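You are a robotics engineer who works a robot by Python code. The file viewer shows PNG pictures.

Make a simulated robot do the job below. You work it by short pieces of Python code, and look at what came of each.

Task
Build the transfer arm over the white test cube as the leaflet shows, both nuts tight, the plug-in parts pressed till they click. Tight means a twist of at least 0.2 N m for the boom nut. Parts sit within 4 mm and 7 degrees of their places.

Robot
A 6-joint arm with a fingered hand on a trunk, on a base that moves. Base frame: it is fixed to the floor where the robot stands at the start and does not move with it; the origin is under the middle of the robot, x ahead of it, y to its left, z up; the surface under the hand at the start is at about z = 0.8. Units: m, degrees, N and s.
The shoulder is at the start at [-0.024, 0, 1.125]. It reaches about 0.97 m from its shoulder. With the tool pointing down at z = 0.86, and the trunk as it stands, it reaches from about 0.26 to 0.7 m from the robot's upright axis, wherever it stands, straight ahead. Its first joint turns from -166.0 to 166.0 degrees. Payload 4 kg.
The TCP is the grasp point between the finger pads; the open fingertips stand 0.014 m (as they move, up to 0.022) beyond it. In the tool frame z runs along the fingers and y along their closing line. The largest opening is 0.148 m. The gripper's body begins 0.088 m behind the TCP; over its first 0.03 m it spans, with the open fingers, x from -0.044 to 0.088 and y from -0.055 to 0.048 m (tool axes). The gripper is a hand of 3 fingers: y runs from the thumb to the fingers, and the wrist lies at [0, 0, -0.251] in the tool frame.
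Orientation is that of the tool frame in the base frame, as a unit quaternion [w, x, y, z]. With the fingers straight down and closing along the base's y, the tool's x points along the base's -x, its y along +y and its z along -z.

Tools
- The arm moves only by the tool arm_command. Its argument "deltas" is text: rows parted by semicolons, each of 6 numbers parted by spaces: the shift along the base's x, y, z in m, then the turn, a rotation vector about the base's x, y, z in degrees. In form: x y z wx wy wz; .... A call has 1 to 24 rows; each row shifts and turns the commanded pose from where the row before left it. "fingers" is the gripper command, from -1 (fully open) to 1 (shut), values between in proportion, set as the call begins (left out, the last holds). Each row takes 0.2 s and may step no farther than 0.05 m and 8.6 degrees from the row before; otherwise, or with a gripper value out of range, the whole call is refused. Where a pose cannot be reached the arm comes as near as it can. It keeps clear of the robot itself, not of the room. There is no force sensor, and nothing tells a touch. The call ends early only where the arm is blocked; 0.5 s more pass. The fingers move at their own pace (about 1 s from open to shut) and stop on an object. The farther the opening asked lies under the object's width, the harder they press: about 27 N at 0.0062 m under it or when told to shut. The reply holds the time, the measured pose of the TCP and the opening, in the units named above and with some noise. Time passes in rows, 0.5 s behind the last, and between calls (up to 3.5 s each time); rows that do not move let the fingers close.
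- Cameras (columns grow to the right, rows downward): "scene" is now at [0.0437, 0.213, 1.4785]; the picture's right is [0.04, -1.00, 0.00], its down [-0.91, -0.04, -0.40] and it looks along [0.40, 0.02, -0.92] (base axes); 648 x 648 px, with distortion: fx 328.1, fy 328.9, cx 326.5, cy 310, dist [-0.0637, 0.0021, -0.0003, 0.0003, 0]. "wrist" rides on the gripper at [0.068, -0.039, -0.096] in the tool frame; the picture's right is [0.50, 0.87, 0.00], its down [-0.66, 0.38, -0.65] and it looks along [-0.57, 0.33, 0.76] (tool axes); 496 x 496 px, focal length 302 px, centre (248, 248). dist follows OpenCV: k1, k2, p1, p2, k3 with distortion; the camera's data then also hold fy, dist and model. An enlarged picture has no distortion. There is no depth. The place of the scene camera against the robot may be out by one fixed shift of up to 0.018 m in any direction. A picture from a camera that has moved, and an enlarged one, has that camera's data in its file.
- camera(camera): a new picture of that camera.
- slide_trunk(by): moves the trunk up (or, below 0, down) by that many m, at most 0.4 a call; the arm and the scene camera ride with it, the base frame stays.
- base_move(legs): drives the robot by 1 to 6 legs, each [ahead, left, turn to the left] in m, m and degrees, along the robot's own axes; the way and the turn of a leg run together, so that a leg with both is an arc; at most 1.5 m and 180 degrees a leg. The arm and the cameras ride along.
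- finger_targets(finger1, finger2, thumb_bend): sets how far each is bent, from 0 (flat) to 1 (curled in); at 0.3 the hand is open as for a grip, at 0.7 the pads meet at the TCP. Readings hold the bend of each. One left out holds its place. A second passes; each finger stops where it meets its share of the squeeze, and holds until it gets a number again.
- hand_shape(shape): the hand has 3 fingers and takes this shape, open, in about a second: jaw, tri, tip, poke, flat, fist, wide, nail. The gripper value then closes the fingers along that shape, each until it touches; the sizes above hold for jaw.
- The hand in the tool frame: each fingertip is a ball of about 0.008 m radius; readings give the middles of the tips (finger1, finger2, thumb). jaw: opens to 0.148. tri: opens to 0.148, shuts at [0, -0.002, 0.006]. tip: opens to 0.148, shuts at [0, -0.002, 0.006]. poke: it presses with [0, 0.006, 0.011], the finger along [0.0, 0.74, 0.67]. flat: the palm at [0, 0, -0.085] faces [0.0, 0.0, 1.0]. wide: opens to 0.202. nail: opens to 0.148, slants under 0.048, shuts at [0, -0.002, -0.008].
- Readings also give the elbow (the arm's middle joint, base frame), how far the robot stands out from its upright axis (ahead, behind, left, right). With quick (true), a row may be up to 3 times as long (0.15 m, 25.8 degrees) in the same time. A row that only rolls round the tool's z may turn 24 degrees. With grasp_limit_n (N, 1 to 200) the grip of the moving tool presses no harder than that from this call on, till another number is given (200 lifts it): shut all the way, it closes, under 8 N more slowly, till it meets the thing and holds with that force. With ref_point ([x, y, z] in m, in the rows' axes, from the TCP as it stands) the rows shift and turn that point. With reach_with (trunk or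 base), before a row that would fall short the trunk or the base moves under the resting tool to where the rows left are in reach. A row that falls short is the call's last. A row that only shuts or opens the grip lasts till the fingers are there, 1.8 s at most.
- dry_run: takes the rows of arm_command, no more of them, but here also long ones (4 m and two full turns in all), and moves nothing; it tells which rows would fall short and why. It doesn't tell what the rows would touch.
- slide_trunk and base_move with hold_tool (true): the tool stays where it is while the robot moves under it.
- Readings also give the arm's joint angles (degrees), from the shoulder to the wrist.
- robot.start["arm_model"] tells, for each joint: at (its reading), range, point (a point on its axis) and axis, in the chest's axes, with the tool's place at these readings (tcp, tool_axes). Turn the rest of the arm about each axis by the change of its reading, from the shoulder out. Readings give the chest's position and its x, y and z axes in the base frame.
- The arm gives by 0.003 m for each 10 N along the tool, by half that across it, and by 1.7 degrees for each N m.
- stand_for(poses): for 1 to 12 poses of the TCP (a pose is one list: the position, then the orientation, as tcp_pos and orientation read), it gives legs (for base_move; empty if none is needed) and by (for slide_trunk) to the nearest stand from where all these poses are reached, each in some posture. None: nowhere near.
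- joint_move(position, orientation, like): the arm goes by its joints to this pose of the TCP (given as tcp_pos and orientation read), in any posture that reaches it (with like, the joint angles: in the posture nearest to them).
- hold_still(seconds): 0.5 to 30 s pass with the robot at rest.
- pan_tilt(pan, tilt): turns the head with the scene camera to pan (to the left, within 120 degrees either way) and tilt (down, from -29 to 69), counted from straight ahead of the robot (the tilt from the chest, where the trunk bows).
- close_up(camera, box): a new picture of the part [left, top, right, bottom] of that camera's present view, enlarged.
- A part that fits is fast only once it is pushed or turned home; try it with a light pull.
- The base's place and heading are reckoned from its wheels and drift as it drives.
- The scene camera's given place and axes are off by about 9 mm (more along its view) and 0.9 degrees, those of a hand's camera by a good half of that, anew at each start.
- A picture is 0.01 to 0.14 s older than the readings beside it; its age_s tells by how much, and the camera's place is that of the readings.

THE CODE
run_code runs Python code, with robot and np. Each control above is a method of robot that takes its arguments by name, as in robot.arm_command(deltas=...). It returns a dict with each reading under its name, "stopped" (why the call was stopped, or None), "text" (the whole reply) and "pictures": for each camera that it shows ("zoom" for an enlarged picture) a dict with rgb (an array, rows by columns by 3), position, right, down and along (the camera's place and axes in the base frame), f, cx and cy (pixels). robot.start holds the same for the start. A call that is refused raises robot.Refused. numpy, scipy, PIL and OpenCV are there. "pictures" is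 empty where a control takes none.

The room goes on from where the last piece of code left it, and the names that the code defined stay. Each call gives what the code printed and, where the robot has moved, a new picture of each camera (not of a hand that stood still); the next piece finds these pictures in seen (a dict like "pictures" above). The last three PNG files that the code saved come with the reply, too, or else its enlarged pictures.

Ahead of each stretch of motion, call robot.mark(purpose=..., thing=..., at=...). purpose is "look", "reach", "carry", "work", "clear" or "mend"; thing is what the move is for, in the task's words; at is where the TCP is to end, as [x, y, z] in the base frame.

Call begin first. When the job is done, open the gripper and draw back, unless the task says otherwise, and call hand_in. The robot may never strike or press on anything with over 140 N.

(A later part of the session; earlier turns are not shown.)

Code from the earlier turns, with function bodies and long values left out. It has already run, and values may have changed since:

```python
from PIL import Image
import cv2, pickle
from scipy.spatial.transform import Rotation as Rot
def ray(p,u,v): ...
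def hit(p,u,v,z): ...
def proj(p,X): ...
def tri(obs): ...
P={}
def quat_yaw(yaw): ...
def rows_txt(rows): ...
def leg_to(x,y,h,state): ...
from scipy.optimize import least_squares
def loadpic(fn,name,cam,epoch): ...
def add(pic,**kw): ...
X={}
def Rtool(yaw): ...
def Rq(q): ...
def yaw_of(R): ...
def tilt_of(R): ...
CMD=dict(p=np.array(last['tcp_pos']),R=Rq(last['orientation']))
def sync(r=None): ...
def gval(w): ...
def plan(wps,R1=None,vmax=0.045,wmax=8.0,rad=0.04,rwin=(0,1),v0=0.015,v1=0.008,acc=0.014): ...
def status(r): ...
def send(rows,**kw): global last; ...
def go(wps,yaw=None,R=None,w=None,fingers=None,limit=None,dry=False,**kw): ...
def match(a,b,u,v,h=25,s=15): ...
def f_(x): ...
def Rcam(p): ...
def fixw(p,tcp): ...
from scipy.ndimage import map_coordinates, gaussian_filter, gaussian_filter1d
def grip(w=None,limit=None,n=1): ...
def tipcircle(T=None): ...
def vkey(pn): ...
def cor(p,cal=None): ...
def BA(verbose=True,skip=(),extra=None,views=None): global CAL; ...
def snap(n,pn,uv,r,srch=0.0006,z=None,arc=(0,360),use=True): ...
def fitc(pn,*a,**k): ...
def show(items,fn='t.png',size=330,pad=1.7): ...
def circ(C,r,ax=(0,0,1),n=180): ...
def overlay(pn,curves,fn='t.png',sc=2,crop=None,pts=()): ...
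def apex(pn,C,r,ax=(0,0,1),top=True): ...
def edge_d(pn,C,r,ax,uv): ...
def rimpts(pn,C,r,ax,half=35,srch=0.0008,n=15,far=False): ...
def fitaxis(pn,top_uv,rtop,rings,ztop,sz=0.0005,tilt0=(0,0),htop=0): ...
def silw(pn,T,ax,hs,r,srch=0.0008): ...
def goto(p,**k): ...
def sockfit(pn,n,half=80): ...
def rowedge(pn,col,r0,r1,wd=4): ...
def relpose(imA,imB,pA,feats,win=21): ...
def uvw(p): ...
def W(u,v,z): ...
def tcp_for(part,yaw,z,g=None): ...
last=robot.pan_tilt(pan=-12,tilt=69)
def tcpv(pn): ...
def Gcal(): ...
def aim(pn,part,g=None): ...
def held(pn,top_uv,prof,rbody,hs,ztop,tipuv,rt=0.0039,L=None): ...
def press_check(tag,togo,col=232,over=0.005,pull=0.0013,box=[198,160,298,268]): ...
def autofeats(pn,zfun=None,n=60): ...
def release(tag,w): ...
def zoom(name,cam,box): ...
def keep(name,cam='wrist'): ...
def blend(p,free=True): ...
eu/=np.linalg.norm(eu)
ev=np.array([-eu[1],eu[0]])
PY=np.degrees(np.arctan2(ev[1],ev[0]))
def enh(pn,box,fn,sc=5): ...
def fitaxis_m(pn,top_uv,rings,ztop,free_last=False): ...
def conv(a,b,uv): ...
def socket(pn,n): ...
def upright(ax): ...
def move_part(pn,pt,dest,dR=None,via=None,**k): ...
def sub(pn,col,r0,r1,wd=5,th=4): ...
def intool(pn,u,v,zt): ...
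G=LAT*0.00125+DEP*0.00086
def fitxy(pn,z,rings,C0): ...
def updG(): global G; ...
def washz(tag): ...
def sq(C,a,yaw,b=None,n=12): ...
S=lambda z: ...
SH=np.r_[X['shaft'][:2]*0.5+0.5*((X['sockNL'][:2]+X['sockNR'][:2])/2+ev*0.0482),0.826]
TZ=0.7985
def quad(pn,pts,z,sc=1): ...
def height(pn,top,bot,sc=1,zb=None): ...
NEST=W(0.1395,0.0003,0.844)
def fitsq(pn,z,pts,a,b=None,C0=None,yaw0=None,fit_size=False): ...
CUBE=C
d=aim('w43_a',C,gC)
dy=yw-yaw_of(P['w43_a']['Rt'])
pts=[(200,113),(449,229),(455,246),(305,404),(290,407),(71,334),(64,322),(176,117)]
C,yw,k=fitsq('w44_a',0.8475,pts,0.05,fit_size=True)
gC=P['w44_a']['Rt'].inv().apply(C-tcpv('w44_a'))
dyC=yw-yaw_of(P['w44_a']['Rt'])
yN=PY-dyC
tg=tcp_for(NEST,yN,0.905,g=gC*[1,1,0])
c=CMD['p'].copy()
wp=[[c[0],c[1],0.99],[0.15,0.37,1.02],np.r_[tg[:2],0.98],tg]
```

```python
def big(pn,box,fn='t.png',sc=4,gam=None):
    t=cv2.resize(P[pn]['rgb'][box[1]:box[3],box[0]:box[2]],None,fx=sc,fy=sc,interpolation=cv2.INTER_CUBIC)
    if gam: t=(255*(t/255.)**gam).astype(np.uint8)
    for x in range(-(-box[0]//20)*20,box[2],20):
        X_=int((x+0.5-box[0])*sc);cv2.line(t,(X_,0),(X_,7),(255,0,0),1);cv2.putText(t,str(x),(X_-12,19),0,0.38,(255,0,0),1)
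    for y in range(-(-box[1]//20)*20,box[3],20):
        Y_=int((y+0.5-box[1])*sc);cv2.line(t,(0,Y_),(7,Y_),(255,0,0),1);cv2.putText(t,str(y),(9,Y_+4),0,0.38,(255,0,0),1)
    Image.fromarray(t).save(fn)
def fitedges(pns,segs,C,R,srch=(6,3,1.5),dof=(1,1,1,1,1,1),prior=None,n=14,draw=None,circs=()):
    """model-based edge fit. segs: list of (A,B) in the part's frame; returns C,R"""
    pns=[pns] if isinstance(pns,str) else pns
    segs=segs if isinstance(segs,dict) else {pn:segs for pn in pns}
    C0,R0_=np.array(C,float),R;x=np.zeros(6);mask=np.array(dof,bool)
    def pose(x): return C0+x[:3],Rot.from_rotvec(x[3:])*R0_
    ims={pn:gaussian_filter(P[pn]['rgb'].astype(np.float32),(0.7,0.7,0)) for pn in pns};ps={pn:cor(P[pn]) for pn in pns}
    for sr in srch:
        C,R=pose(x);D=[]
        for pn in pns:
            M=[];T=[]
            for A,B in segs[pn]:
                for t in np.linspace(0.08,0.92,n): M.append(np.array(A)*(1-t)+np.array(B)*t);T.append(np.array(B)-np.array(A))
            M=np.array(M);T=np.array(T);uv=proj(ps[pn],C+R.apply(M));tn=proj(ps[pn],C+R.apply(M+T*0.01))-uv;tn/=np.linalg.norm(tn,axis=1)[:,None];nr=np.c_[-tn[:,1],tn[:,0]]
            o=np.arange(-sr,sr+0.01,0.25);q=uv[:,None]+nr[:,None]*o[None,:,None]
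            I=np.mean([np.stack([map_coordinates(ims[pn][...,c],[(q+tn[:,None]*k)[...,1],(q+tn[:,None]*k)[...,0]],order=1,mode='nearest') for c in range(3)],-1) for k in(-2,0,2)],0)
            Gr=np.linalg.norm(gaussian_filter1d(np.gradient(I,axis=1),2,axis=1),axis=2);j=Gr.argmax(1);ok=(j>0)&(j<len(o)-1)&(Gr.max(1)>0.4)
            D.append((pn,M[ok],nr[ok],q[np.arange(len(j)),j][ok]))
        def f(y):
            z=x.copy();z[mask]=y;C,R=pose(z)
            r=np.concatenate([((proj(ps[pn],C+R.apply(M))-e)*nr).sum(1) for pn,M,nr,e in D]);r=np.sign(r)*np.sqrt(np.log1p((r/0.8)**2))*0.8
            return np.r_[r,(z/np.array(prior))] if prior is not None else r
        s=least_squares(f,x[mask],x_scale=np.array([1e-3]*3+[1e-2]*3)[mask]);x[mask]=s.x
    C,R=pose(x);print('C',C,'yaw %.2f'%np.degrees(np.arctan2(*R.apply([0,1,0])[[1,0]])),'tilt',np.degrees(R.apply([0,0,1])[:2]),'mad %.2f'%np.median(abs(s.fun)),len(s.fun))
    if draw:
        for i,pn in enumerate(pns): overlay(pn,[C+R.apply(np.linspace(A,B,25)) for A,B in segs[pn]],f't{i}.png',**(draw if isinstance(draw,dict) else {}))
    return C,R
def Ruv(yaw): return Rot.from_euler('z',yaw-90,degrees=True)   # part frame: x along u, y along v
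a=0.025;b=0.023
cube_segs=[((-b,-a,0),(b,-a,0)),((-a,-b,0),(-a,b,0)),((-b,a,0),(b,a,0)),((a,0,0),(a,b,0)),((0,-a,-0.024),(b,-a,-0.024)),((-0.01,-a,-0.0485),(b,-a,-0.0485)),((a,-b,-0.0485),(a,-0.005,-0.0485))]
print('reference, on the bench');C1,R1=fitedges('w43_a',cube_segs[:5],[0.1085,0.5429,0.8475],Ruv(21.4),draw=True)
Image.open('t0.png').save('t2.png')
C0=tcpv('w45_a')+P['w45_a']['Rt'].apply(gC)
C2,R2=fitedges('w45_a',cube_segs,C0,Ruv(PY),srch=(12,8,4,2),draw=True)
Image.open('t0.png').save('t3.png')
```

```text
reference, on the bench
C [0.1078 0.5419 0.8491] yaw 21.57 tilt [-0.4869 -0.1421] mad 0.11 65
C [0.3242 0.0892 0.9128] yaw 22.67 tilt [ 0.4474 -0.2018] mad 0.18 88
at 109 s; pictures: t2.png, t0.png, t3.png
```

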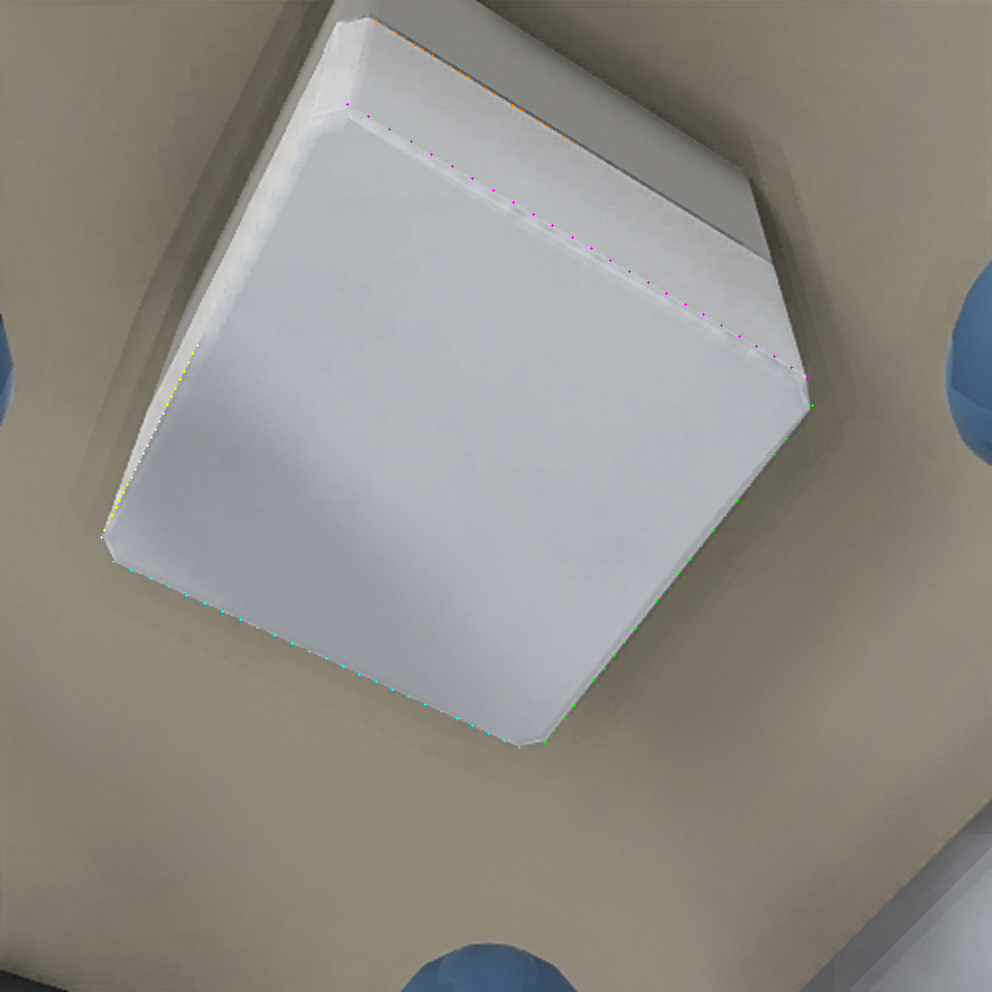

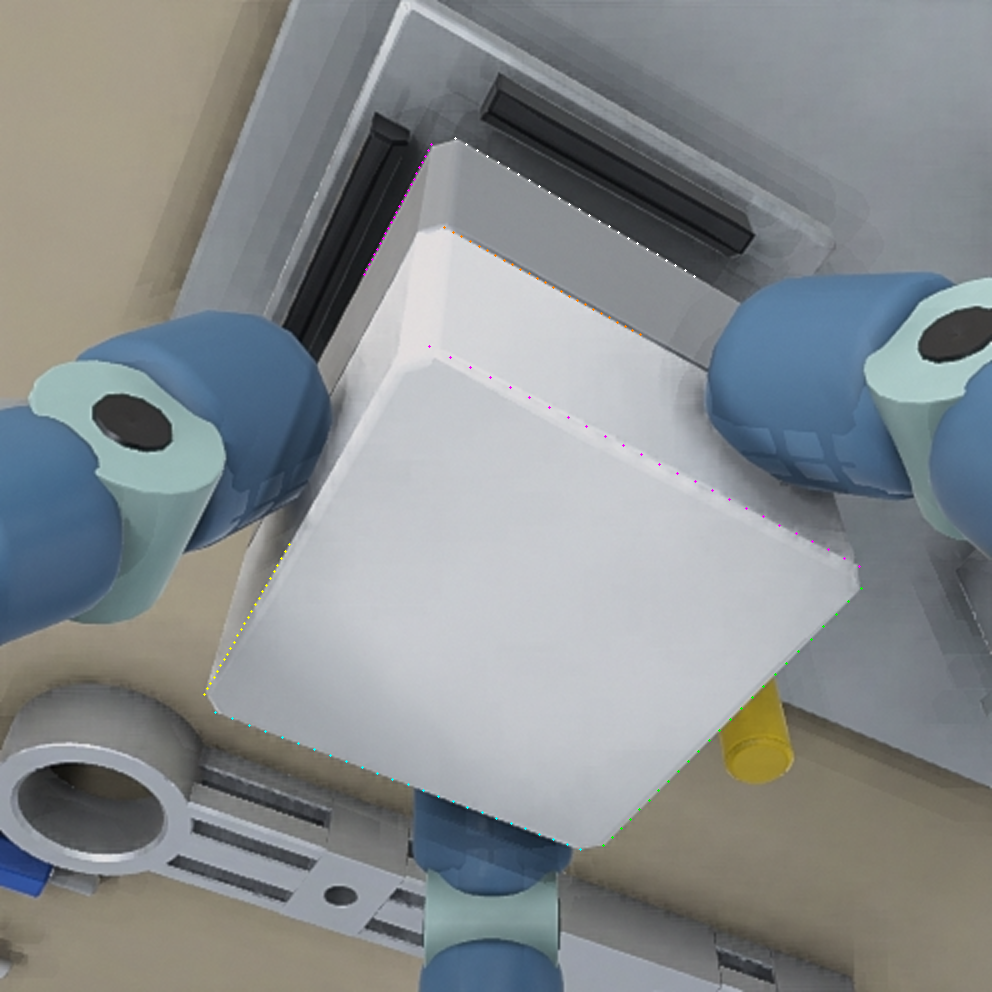

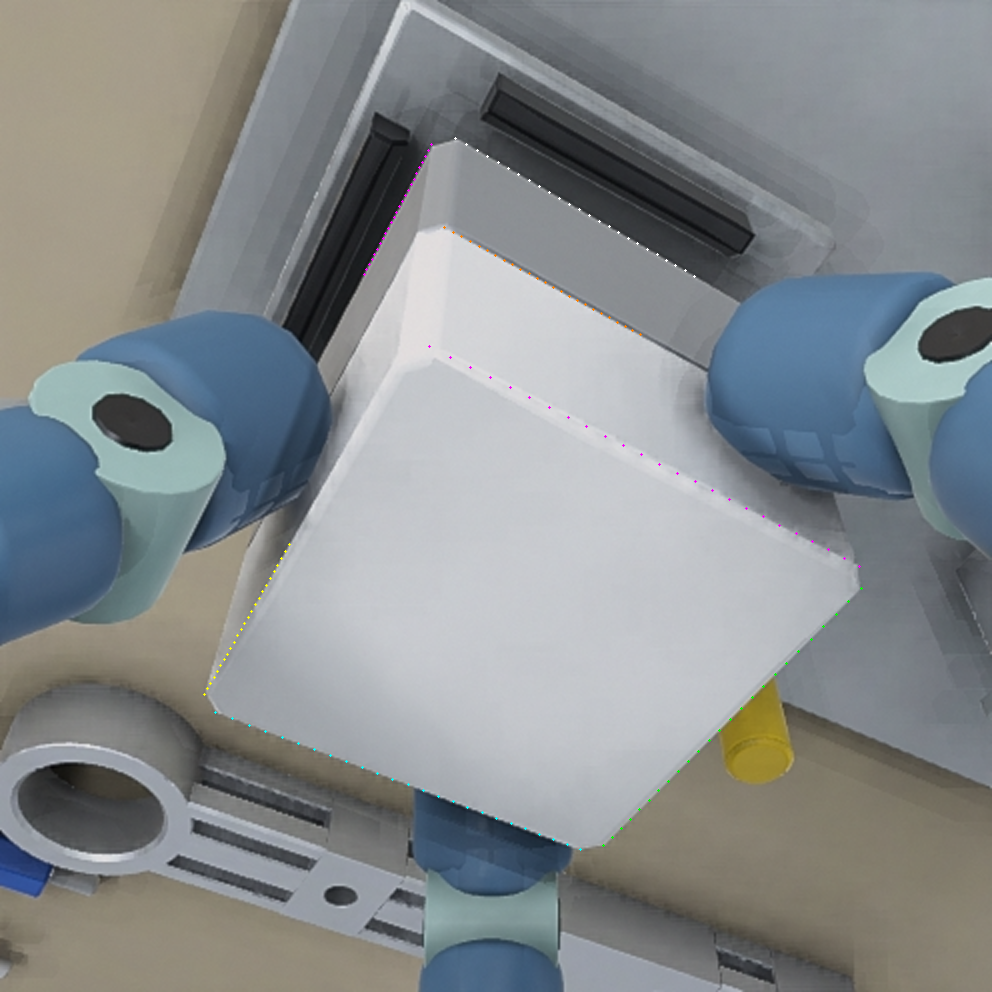

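```python
zoom('w45_b','wrist',[205,70,345,175]);zoom('w45_c','wrist',[110,240,360,440])
p=cor(P['w45_a'])
for n,uv in dict(nestC=(204,4),nestA=(413,122)).items(): print(n,(hit(p,*uv,0.844)-X[n])*1e3,uvw(hit(p,*uv,0.844))*1e3)
for nm,q,z in [('railN right end outer foot',(249.5,37),0.844),('railN left end outer foot',(377,118),0.844),('railR near end outer foot',(188,57),0.844),('railR inner foot',(204.5,66),0.844)]:print(nm,uvw(hit(p,*q,z))*1e3)
p=cor(P['w41_b'])
for nm,q in [('railN left end outer foot',(124,184.5)),('railN left inner foot',(150,192.5)),('railF left inner',(416.5,279)),('railF left outer',(439,284.5)),('railL outer near',(209,171)),('railL outer far',(408,236.5)),('railR inner near',(124,320)),('railR inner far',(302,369))]:print(nm,uvw(hit(p,*q,0.844))*1e3)
print(uvw(C2)*1e3)
```

```text
nestC [ 0.3794 -0.3175 -1.1708] [170.3245 -31.4545 844.    ]
nestA [ 0.1928 -0.1855 -0.1731] [107.0206 -31.9573 844.    ]
railN right end outer foot [157.0401 -30.0327 844.    ]
railN left end outer foot [116.4037 -28.159  844.    ]
railR near end outer foot [168.6084 -18.2298 844.    ]
railR inner foot [163.9239 -18.2075 844.    ]
railN left end outer foot [121.4157 -29.9933 844.    ]
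railN left inner foot [121.3281 -25.364  844.    ]
railF left inner [121.7905  27.0375 844.    ]
railF left outer [121.2495  31.6177 844.    ]
railL outer near [109.6468 -18.1821 844.    ]
railL outer far [109.5137  19.8503 844.    ]
railR inner near [166.9453 -18.0242 844.    ]
railR inner far [166.6719  20.0852 844.    ]
[138.8438  -1.2619 912.8374]
at 109 s; pictures: 304_zoom.png, 305_zoom.png
```

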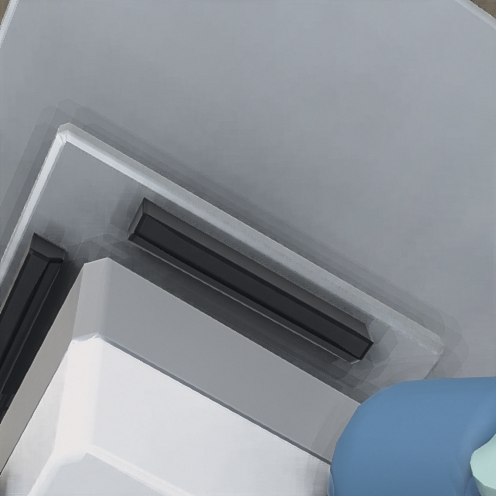

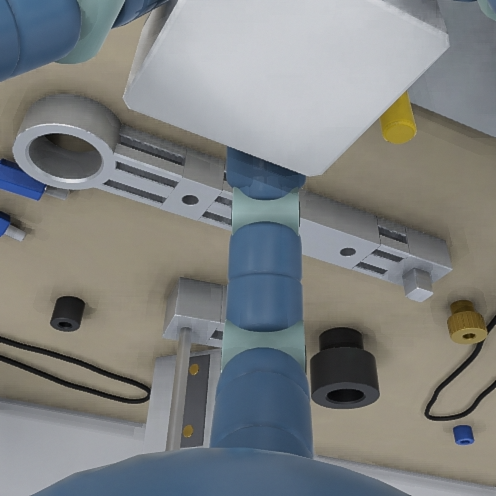

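```python
Cc=np.array([0.3246,0.0897,0.912]);NEST=W(0.1381,0.0001,0.8456)
r=move_part('w45_a',Cc,np.r_[NEST[:2],0.8456+0.049+0.001],Rot.from_euler('z',PY-22.67,degrees=True),via=0.012,vmax=0.006,v0=0.004,v1=0.003,rad=0.002,rwin=(0,0.35))
FREE=False
zoom('w46_b','wrist',[190,90,330,195]);
C3,R3=fitedges('w45_a',cube_segs,C2,R2);keep('w46');zoom('w46_a','wrist',[140,90,350,340]);C4,R4=fitedges('w46_a',cube_segs[:5],C2+CMD['p']-P['w45_a']['cmd'],Ruv(PY));print(uvw(C4)*1e3)
```

```text
tcp [0.326  0.0844 0.8868] err mm [-0.4 -2.4 -1.8] yaw 23.32 tilt [-0.09 -0.14] roterr [-0.14  0.09 -0.3 ] w 0.0514 stopped None
C [0.3243 0.0892 0.9128] yaw 22.69 tilt [ 0.4789 -0.1956] mad 0.16 89
C [0.3257 0.0902 0.8943] yaw 24.76 tilt [ 2.3984 -1.6252] mad 0.12 40
[138.5535   0.4566 894.2741]
at 111 s; pictures: scene, wrist, 307_zoom.png, 309_zoom.png
```

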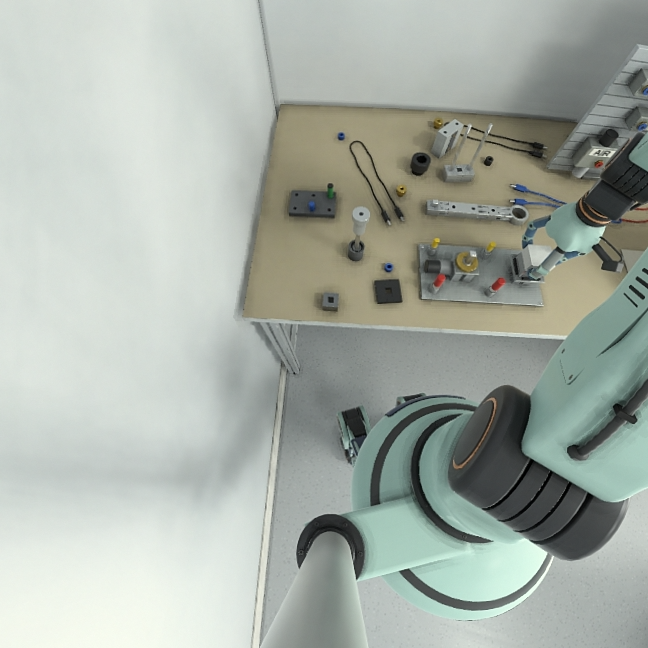

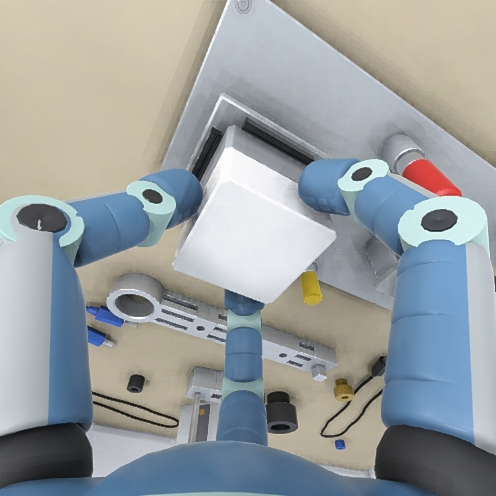

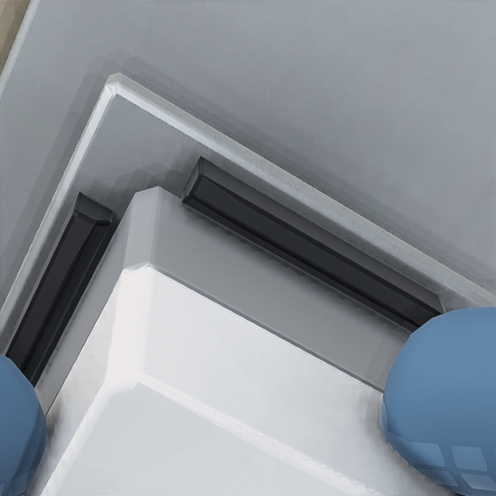

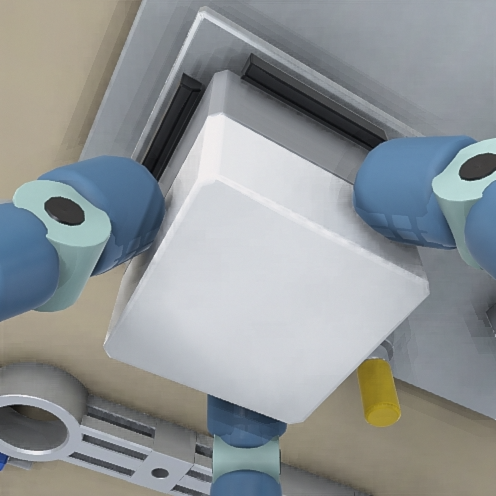

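```python
r=go([CMD['p']+[0,0,-0.0012]],vmax=0.002)
c=CMD['p'].copy()
robot.mark(purpose="clear", thing="white test cube", at=[c[0],c[1],0.96])
grip(0.072,limit=200);FREE=True
keep('w47');zoom('w47_a','wrist',[140,90,350,340]);C4,R4=fitedges('w47_a',cube_segs[:6],C4-[0,0,0.001],Ruv(PY),dof=(1,1,1,0,0,1));print(uvw(C4)*1e3)
PL=np.array([0.1525,0.3412,0.805])
tg=tcp_for(PL,-58.8,0.845)
wp=[[c[0],c[1],0.97],[0.17,0.28,0.95],np.r_[tg[:2],0.90],tg]
go(wp,yaw=-58.8,dry=True)
robot.mark(purpose="reach", thing="black plate", at=[tg[0],tg[1],0.818])
r=go(wp,yaw=-58.8,rad=[0.04,0.05,0.03],rwin=(0.15,0.75))
keep('w48');zoom('w48_a','wrist',[160,110,330,280]);
```

```text
tcp [0.3256 0.0867 0.8866] err mm [-0.8 -0.1 -0.8] yaw 23.32 tilt [ 0.02 -0.11] roterr [-0.11 -0.02 -0.3 ] w 0.0504 stopped None
tcp [0.3267 0.0861 0.8851] err mm [ 0.3 -0.7 -2.3] yaw 23.32 tilt [-0.09 -0.14] roterr [-0.14  0.09 -0.3 ] w 0.0723 stopped None
tips [[0.0392, 0.0218, 0.0064], [-0.0391, 0.0218, 0.0059], [0.0, -0.0426, 0.0062]] bend [0.5, 0.5, 0.51]
C [0.3247 0.0897 0.8948] yaw 24.19 tilt [0. 0.] mad 0.25 68
[138.5762  -0.6803 894.8088]
15 every row is in reach
tcp [0.151  0.3421 0.8433] err mm [-0.4  0.7 -1.7] yaw -58.57 tilt [-0.11 -0.2 ] roterr [-0.2   0.11  0.23] w 0.0723 stopped None
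at 117 s; pictures: scene, wrist, 314_zoom.png, 318_zoom.png
```

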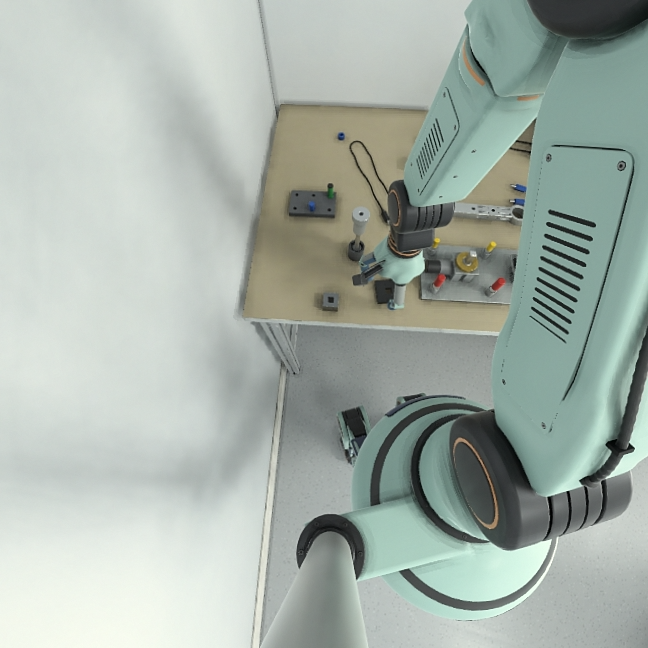

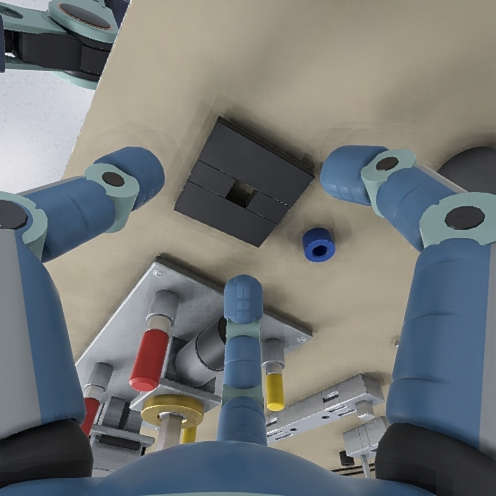

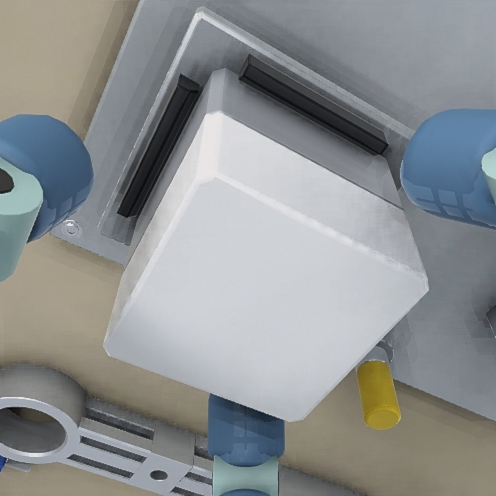

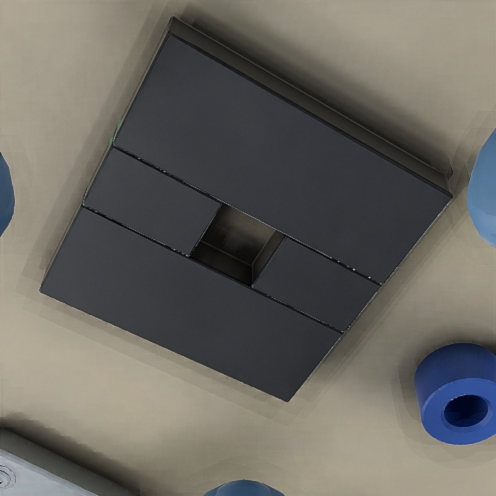

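```python
zoom('w48_b','wrist',[275,205,360,290]);zoom('w48_c','wrist',[120,235,205,320])
a=0.027;hh=0.0063
plate_top=[((-a,-a,0),(-a,a,0)),((-a,a,0),(a,a,0)),((a,-a,0),(a,a,0)),((-a,-a,0),(a,-a,0)),((-hh,-hh,0),(-hh,hh,0))]
C,yw,k=fitsq('w48_a',0.805,[(168,33),(452,196),(289,402),(40,291),(113,146),(382,285)],0.054,yaw0=31,fit_size=True)
Cp,Rp=fitedges('w48_a',plate_top[1:4],C,Ruv(yw),dof=(1,1,0,0,0,1),srch=(4,2))
p=cor(P['w48_a']);print('thickness',height('w48_a',(168,33),(174,17),zb=TZ)-TZ,[uvw(hit(p,*q,0.805))*1e3 for q in[(223,202),(285,235),(252,287),(191,256)]])
overlay('w48_a',[Cp+Rp.apply(np.linspace(A,B,25)) for A,B in plate_top]+[Cp+Rp.apply(np.linspace((-a,-a,-0.0065),(-a,a,-0.0065),25))],'t1.png')
Image.fromarray(P['w48_b']['rgb']).save('t2.png');Image.fromarray(P['w48_c']['rgb']).save('t3.png')
print(proj(cor(P['w48_b']),X['screwFL']),proj(cor(P['w48_c']),X['screwNL']))
```

```text
centre [0.1545 0.3386] uv [-158.0297  -54.9297] yaw 31.47 size x1.0107 res [ 0.05 -0.01  0.05  0.06 -0.09 -0.06]
C [0.1547 0.3384 0.805 ] yaw 31.33 tilt [0. 0.] mad 0.04 29
thickness 0.007593513745968616 [array([-163.6208,  -62.2356,  805.    ]), array([-165.0761,  -49.6536,  805.    ]), array([-152.6885,  -47.6243,  805.    ]), array([-151.2814,  -60.4525,  805.    ])]
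[[157.5316 779.178 ]] [[231.5727 213.9251]]
at 117 s; pictures: t1.png, t2.png, t3.png
```

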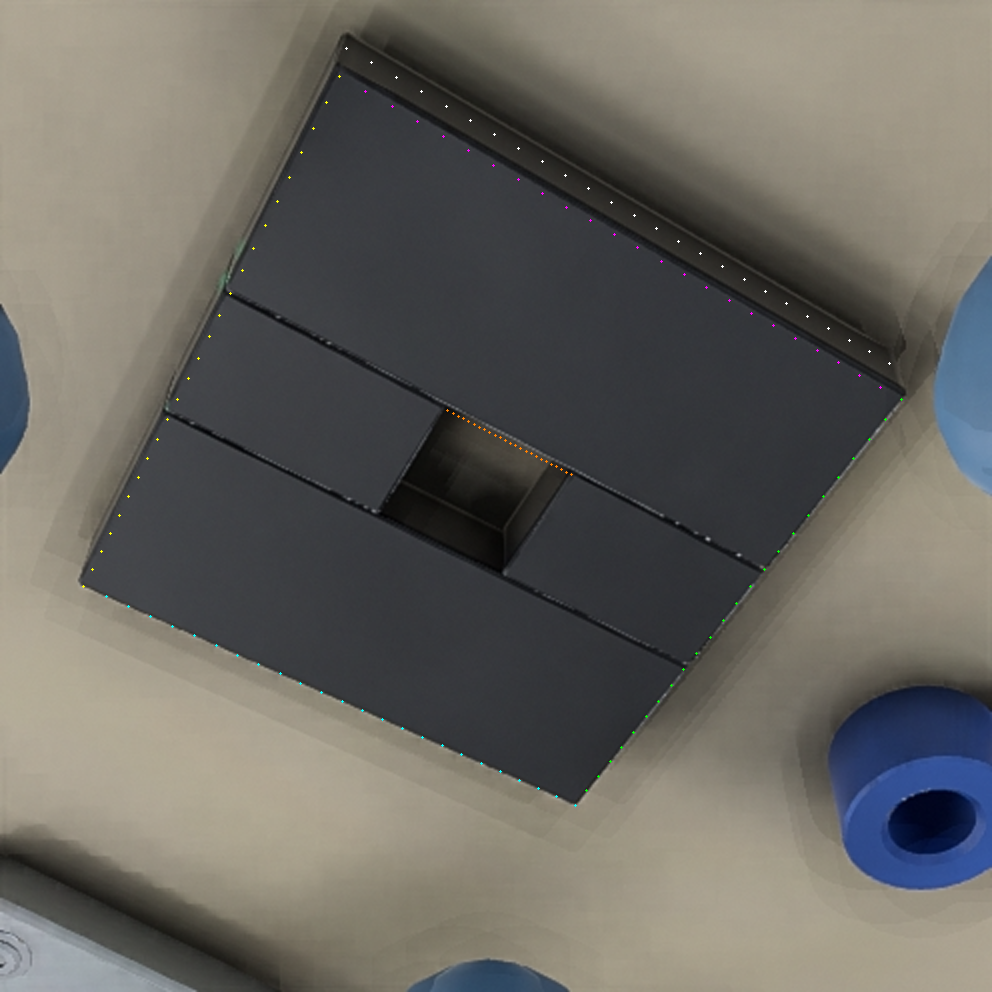

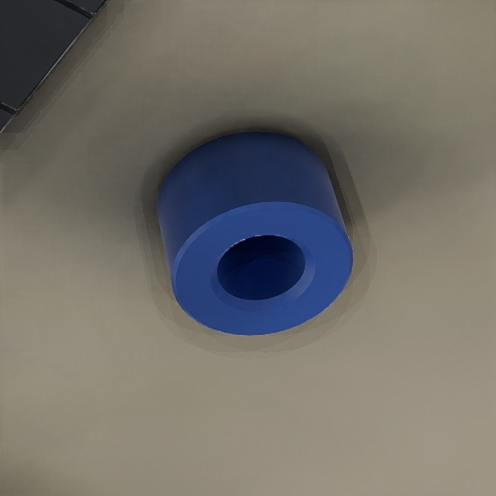

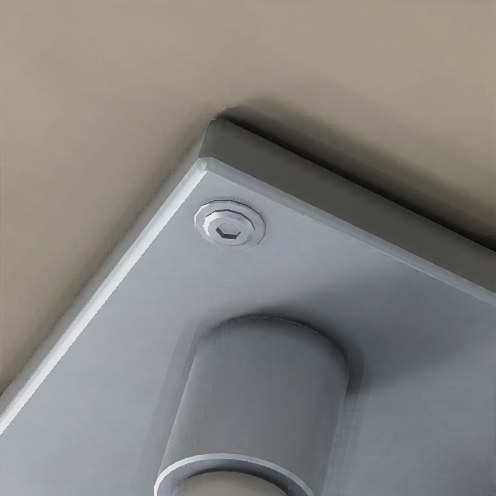

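```python
C,yw,k=fitsq('w48_a',0.8064,[(168,33),(452,196),(289,402),(40,291),(113,146),(382,285)],0.054,yaw0=31,fit_size=True)
d=aim('w48_a',C,G+[0,-0.001,0]);print(d*1e3);c=CMD['p'].copy();dy=yw-90-yaw_of(P['w48_a']['Rt'])
zc=c[2]+(0.7984+0.0195-tcpv('w48_a')[2]);print(zc)
r=go([c+[d[0],d[1],-0.012],[c[0]+d[0],c[1]+d[1],zc]],yaw=yaw_of(CMD['R'])+dy,vmax=0.012,v1=0.004,rad=0.006)
grip(limit=12);FREE=False
keep('w49');zoom('w49_a','wrist',[150,120,340,310]);
```

```text
centre [0.1538 0.3391] uv [-158.7305  -55.4132] yaw 31.47 size x1.0004 res [ 0.05 -0.01  0.05  0.06 -0.09 -0.06]
[  2.2851  -1.786  -37.9211]
0.8185700341885448
tcp [0.1523 0.3389 0.8163] err mm [-1.4 -0.8 -2.3] yaw -58.57 tilt [-0.17 -0.3 ] roterr [-0.3   0.17  0.1 ] w 0.0723 stopped None
tcp [0.1535 0.3392 0.8182] err mm [-0.2 -0.5 -0.4] yaw -58.57 tilt [-0.06 -0.1 ] roterr [-0.1   0.06  0.1 ] w 0.0496 stopped None
tips [[0.0301, 0.0141, 0.0043], [-0.0296, 0.0143, 0.005], [0.0, -0.0246, 0.0035]] bend [0.57, 0.57, 0.58]
at 120 s; pictures: scene, wrist, 325_zoom.png
```

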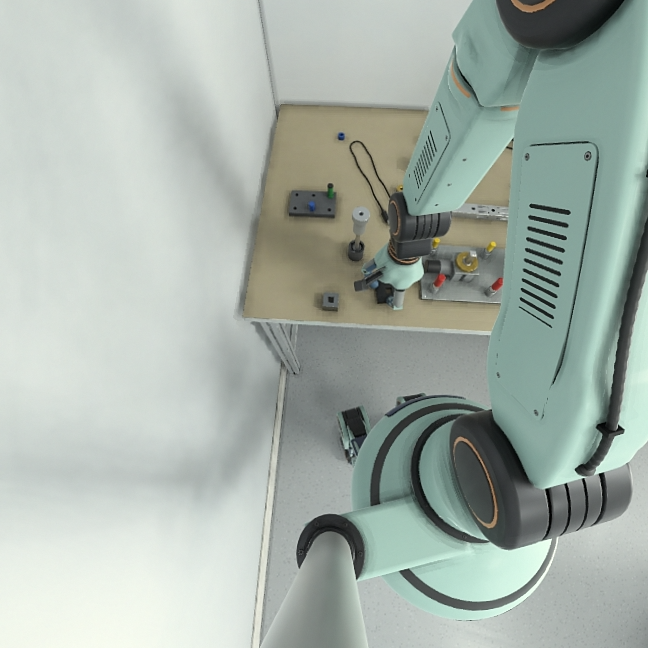

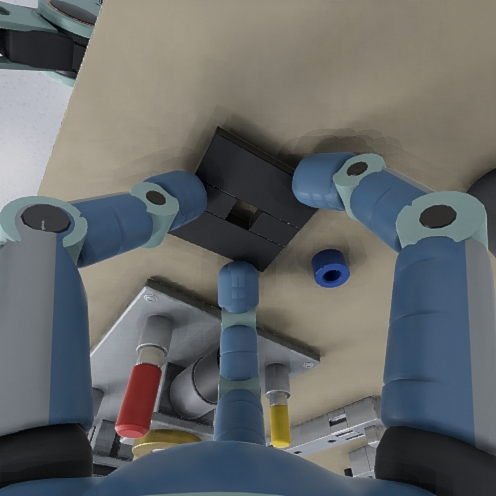

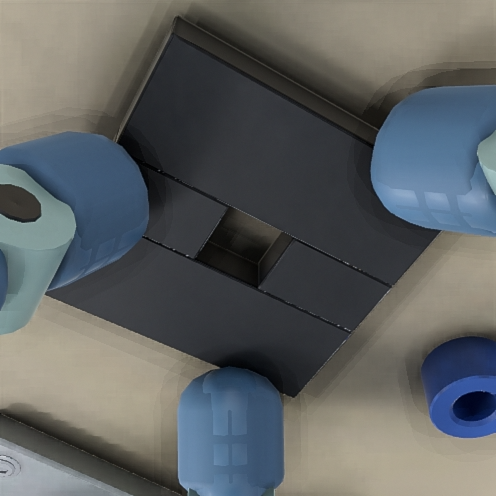

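```python
pts=[(173,33),(129,118),(372,143),(440,232),(294,397),(48,294),(170,343),(391,287)]
C,yw,k=fitsq('w49_a',0.8064,pts,0.054,yaw0=31,fit_size=True)
pz=cor(P['w49_a'])['position'];C=pz+(C-pz)/k
gP=P['w49_a']['Rt'].inv().apply(C-tcpv('w49_a'));dyP=yw-yaw_of(P['w49_a']['Rt']);print(gP*1e3,dyP)
yN=PY-dyP;tg=tcp_for(SH,yN,0.918,g=gP*[1,1,0]);c=CMD['p'].copy()
robot.mark(purpose="carry", thing="black plate", at=[tg[0],tg[1],0.88])
FREE=True
r=go([[c[0],c[1],0.925],[(c[0]+tg[0])/2,(c[1]+tg[1])/2,0.945],tg],yaw=yN,vmax=0.025,v0=0.005,acc=0.005,v1=0.006,rad=[0.04,0.05],rwin=(0.3,0.9))
keep('w50');zoom('w50_a','wrist',[150,120,340,310]);zoom('w50_b','wrist',[200,165,290,255]);print(last['fingertips'])
```

```text
centre [0.1522 0.3406] uv [-160.7375  -56.2286] yaw 31.07 size x0.9890 res [ 0.01  0.03 -0.04  0.03  0.13  0.16 -0.33  0.  ]
[ 1.1653  0.1028 13.6503] 89.66048042146352
tcp [0.2685 0.216  0.9174] err mm [-0.8  0.5 -0.6] yaw -65.66 tilt [-0.25  0.03] roterr [0.03 0.25 0.  ] w 0.0488 stopped None
[[0.0301, 0.0141, 0.0043], [-0.0297, 0.0129, 0.005], [0.0, -0.0246, 0.0035]]
at 123 s; pictures: scene, wrist, 329_zoom.png, 330_zoom.png
```

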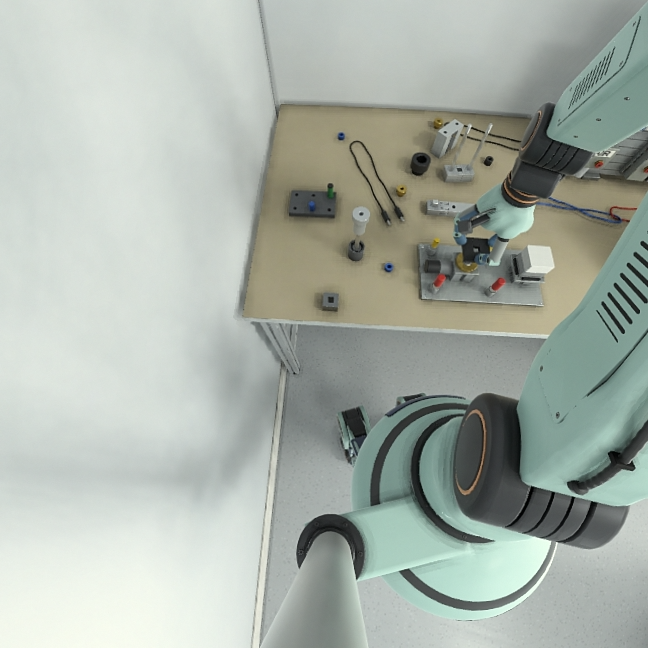

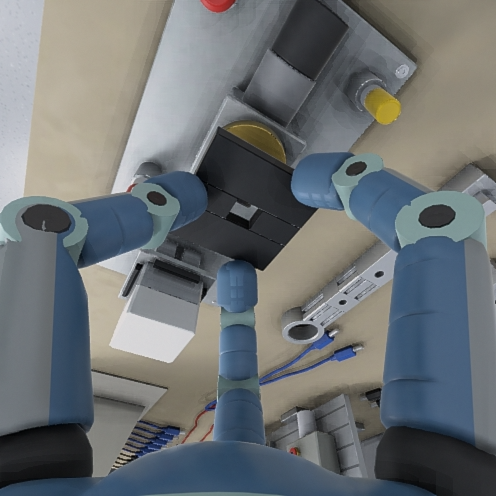

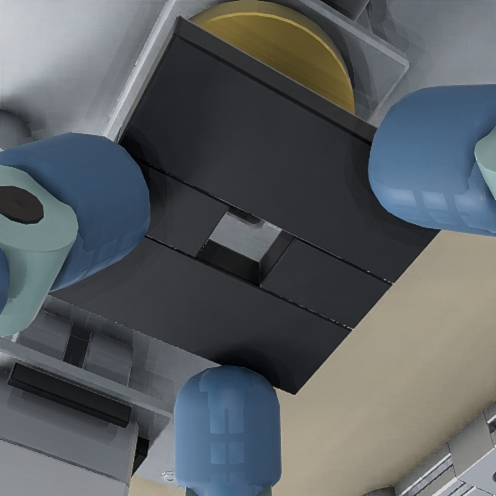

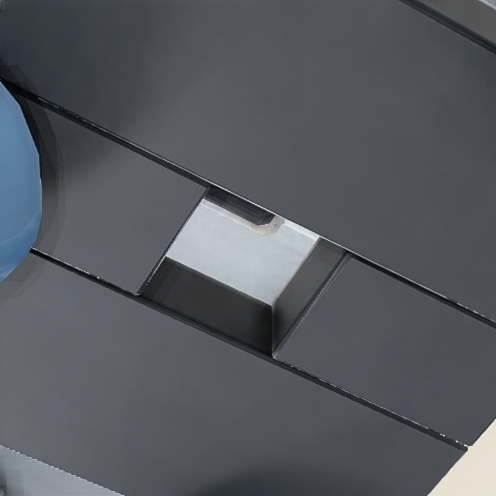

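```python
a=0.027
ps=[((-a,0.0,0),(-a,0.012,0)),((-a,-a,-0.0077),(-a,0.012,-0.0077)),((-0.012,a,0),(a,a,0)),((a,0.014,0),(a,a,0)),((a,-0.02,0),(a,0.002,0)),((-a,-a,0),(-0.01,-a,0)),((-hh,-0.018,0),(-hh,a,0)),((hh,-0.018,0),(hh,a,0)),((-hh,-hh,0),(hh,-hh,0)),((-hh,hh,0),(hh,hh,0)),((hh,-0.003,-0.0077),(hh,hh,-0.0077))]
print('ref');Cr,Rr=fitedges('w48_a',ps,[0.1538,0.3391,0.8064],Ruv(31.4),srch=(3,2,1.5))
C0=tcpv('w50_a')+P['w50_a']['Rt'].apply(gP)
C2,R2=fitedges('w50_a',ps,C0,Ruv(PY),srch=(5,3,1.5),draw=True)
print(uvw(C2)*1e3)
zoom('w50_c','wrist',[340,35,430,125])
S=lambda z:np.r_[SH[:2],z]
overlay('w50_b',[sq(S(0.8887),0.0094,PY),sq(S(0.8874),0.012,PY),C2+R2.apply(sq([0,0,0],0.0126,90)),C2+R2.apply(sq([0,0,-0.008],0.0126,90))],'t1.png',sc=4,crop=(120,150,370,380))
overlay('w50_c',[circ(X['screwFL'],0.002,n=20),circ(X['sockFL'],0.0086,n=50)],'t2.png');
overlay('w41_a',[sq(S(0.8887),0.0094,PY),sq(S(0.8874),0.012,PY),circ(S(0.8588),0.023)],'t3.png',sc=2);
```

```text
ref
C [0.1531 0.3393 0.8073] yaw 31.28 tilt [ 0.3566 -0.2313] mad 0.23 117
C [0.2688 0.2162 0.904 ] yaw 24.34 tilt [ 0.8823 -0.5979] mad 0.26 121
[  0.355   -0.3016 903.9578]
at 123 s; pictures: t1.png, t2.png, t3.png
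```

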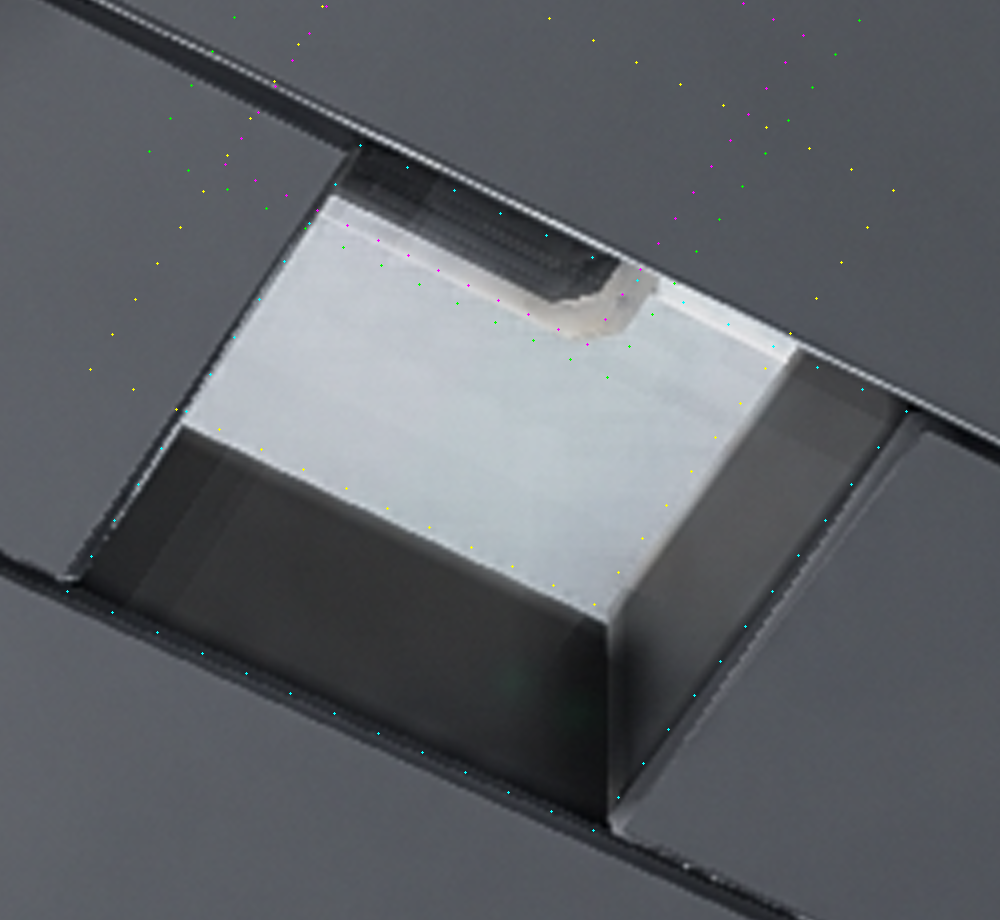

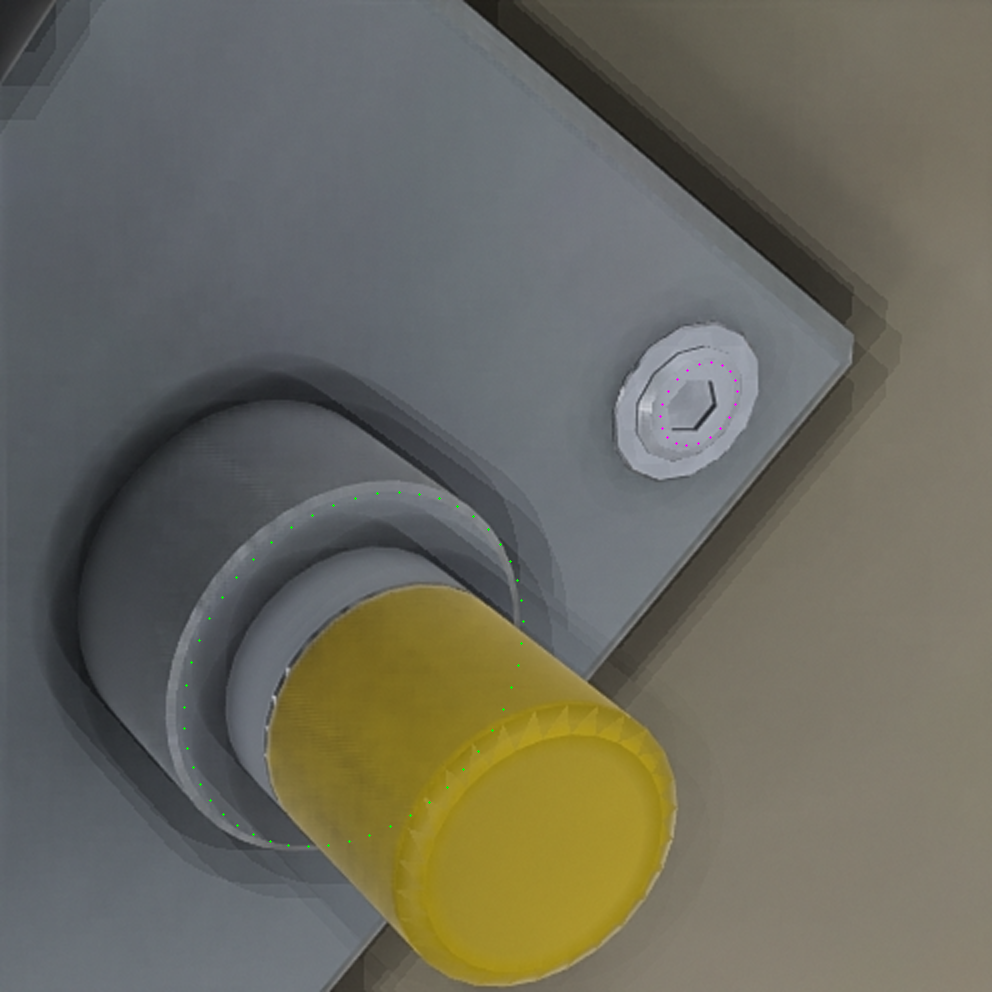

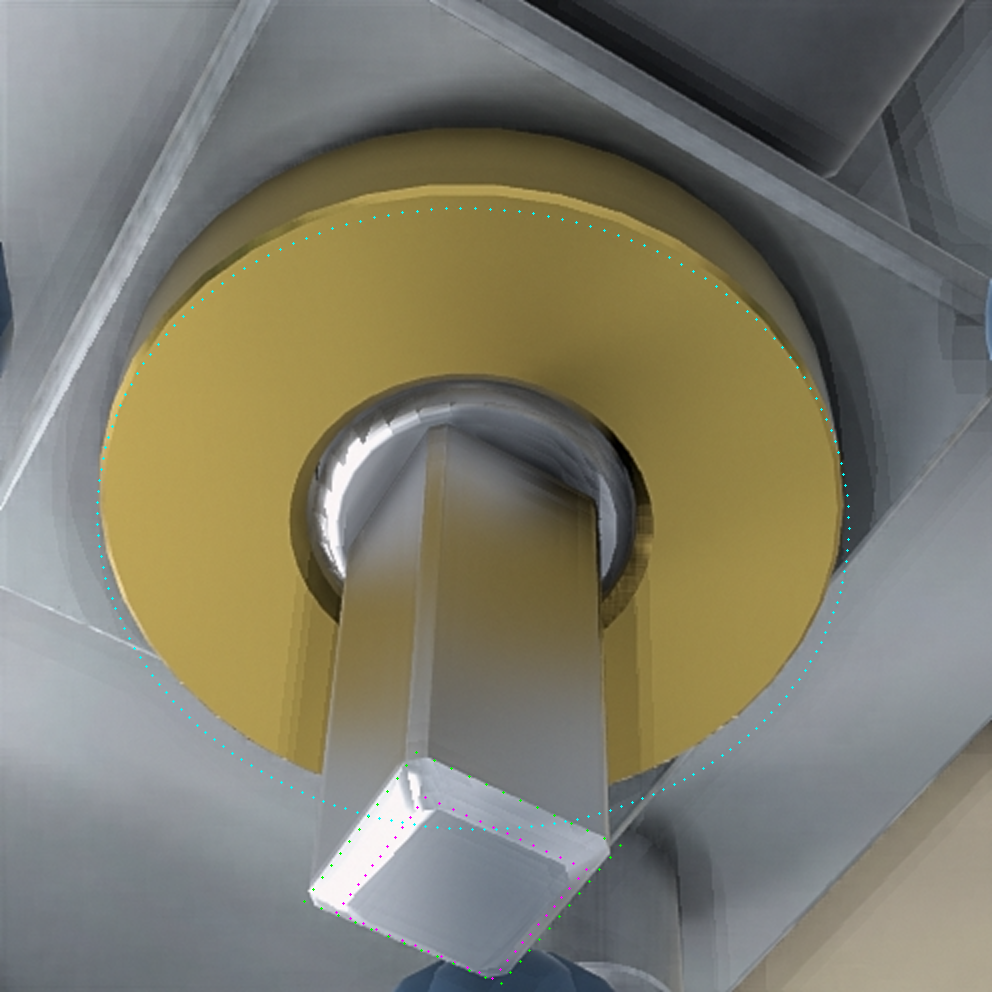

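```python
c=CMD['p'].copy();dxy=-0.0009*eu-0.0001*ev
r=go([c+np.r_[dxy,-0.003],c+np.r_[dxy,-0.0105]],yaw=yaw_of(CMD['R'])-0.35,vmax=0.004,v0=0.003,v1=0.002,acc=0.002,rad=0.001,rwin=(0,0.4))
FREE=False
zoom('w51_a','wrist',[150,120,340,310]);zoom('w51_b','wrist',[200,165,290,255]);
```

```text
tcp [0.2667 0.216  0.9062] err mm [-2.1 -0.3 -1.3] yaw -66.17 tilt [-0.22 -0.13] roterr [-0.13  0.22 -0.16] w 0.0487 stopped None
at 125 s; pictures: scene, wrist, 334_zoom.png, 335_zoom.png
```

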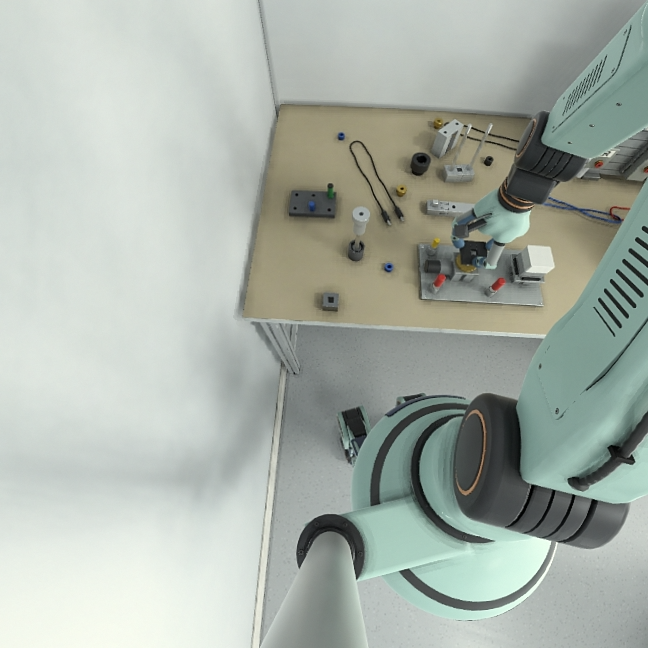

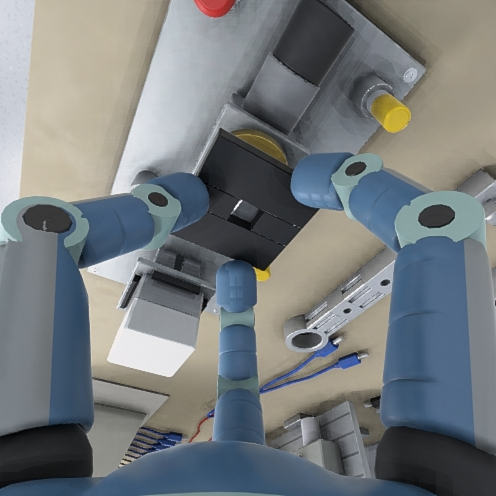

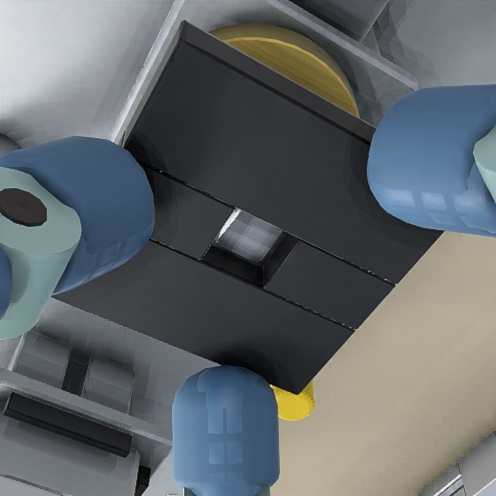

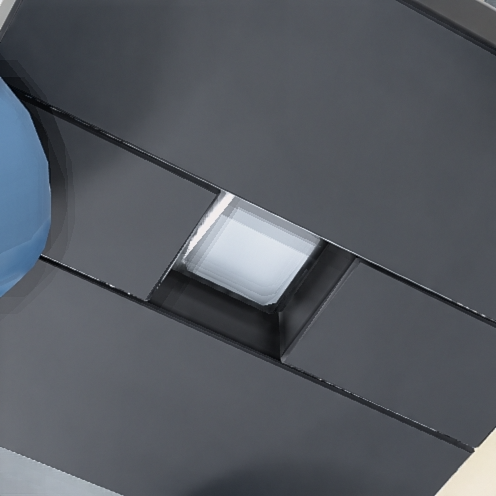

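```python
exp=tcpv('w51_a')+(P['w51_a']['Rt']*P['w50_a']['Rt'].inv()).apply(C2-tcpv('w50_a'))
C3,R3=fitedges('w51_a',ps,exp,R2,srch=(6,3,1.5));print('shift in hand uvz',(uvw(C3)-uvw(exp))*1e3,uvw(C3)*1e3)
big('w51_b',(130,170,380,380),'t1.png',4,gam=0.6)
```

```text
C [0.2659 0.217  0.8952] yaw 24.63 tilt [ 1.2726 -2.2029] mad 0.23 92
shift in hand uvz [-0.8447 -0.6121  1.8907] [ -1.6023  -2.6199 895.2309]
at 125 s; pictures: t1.png
```

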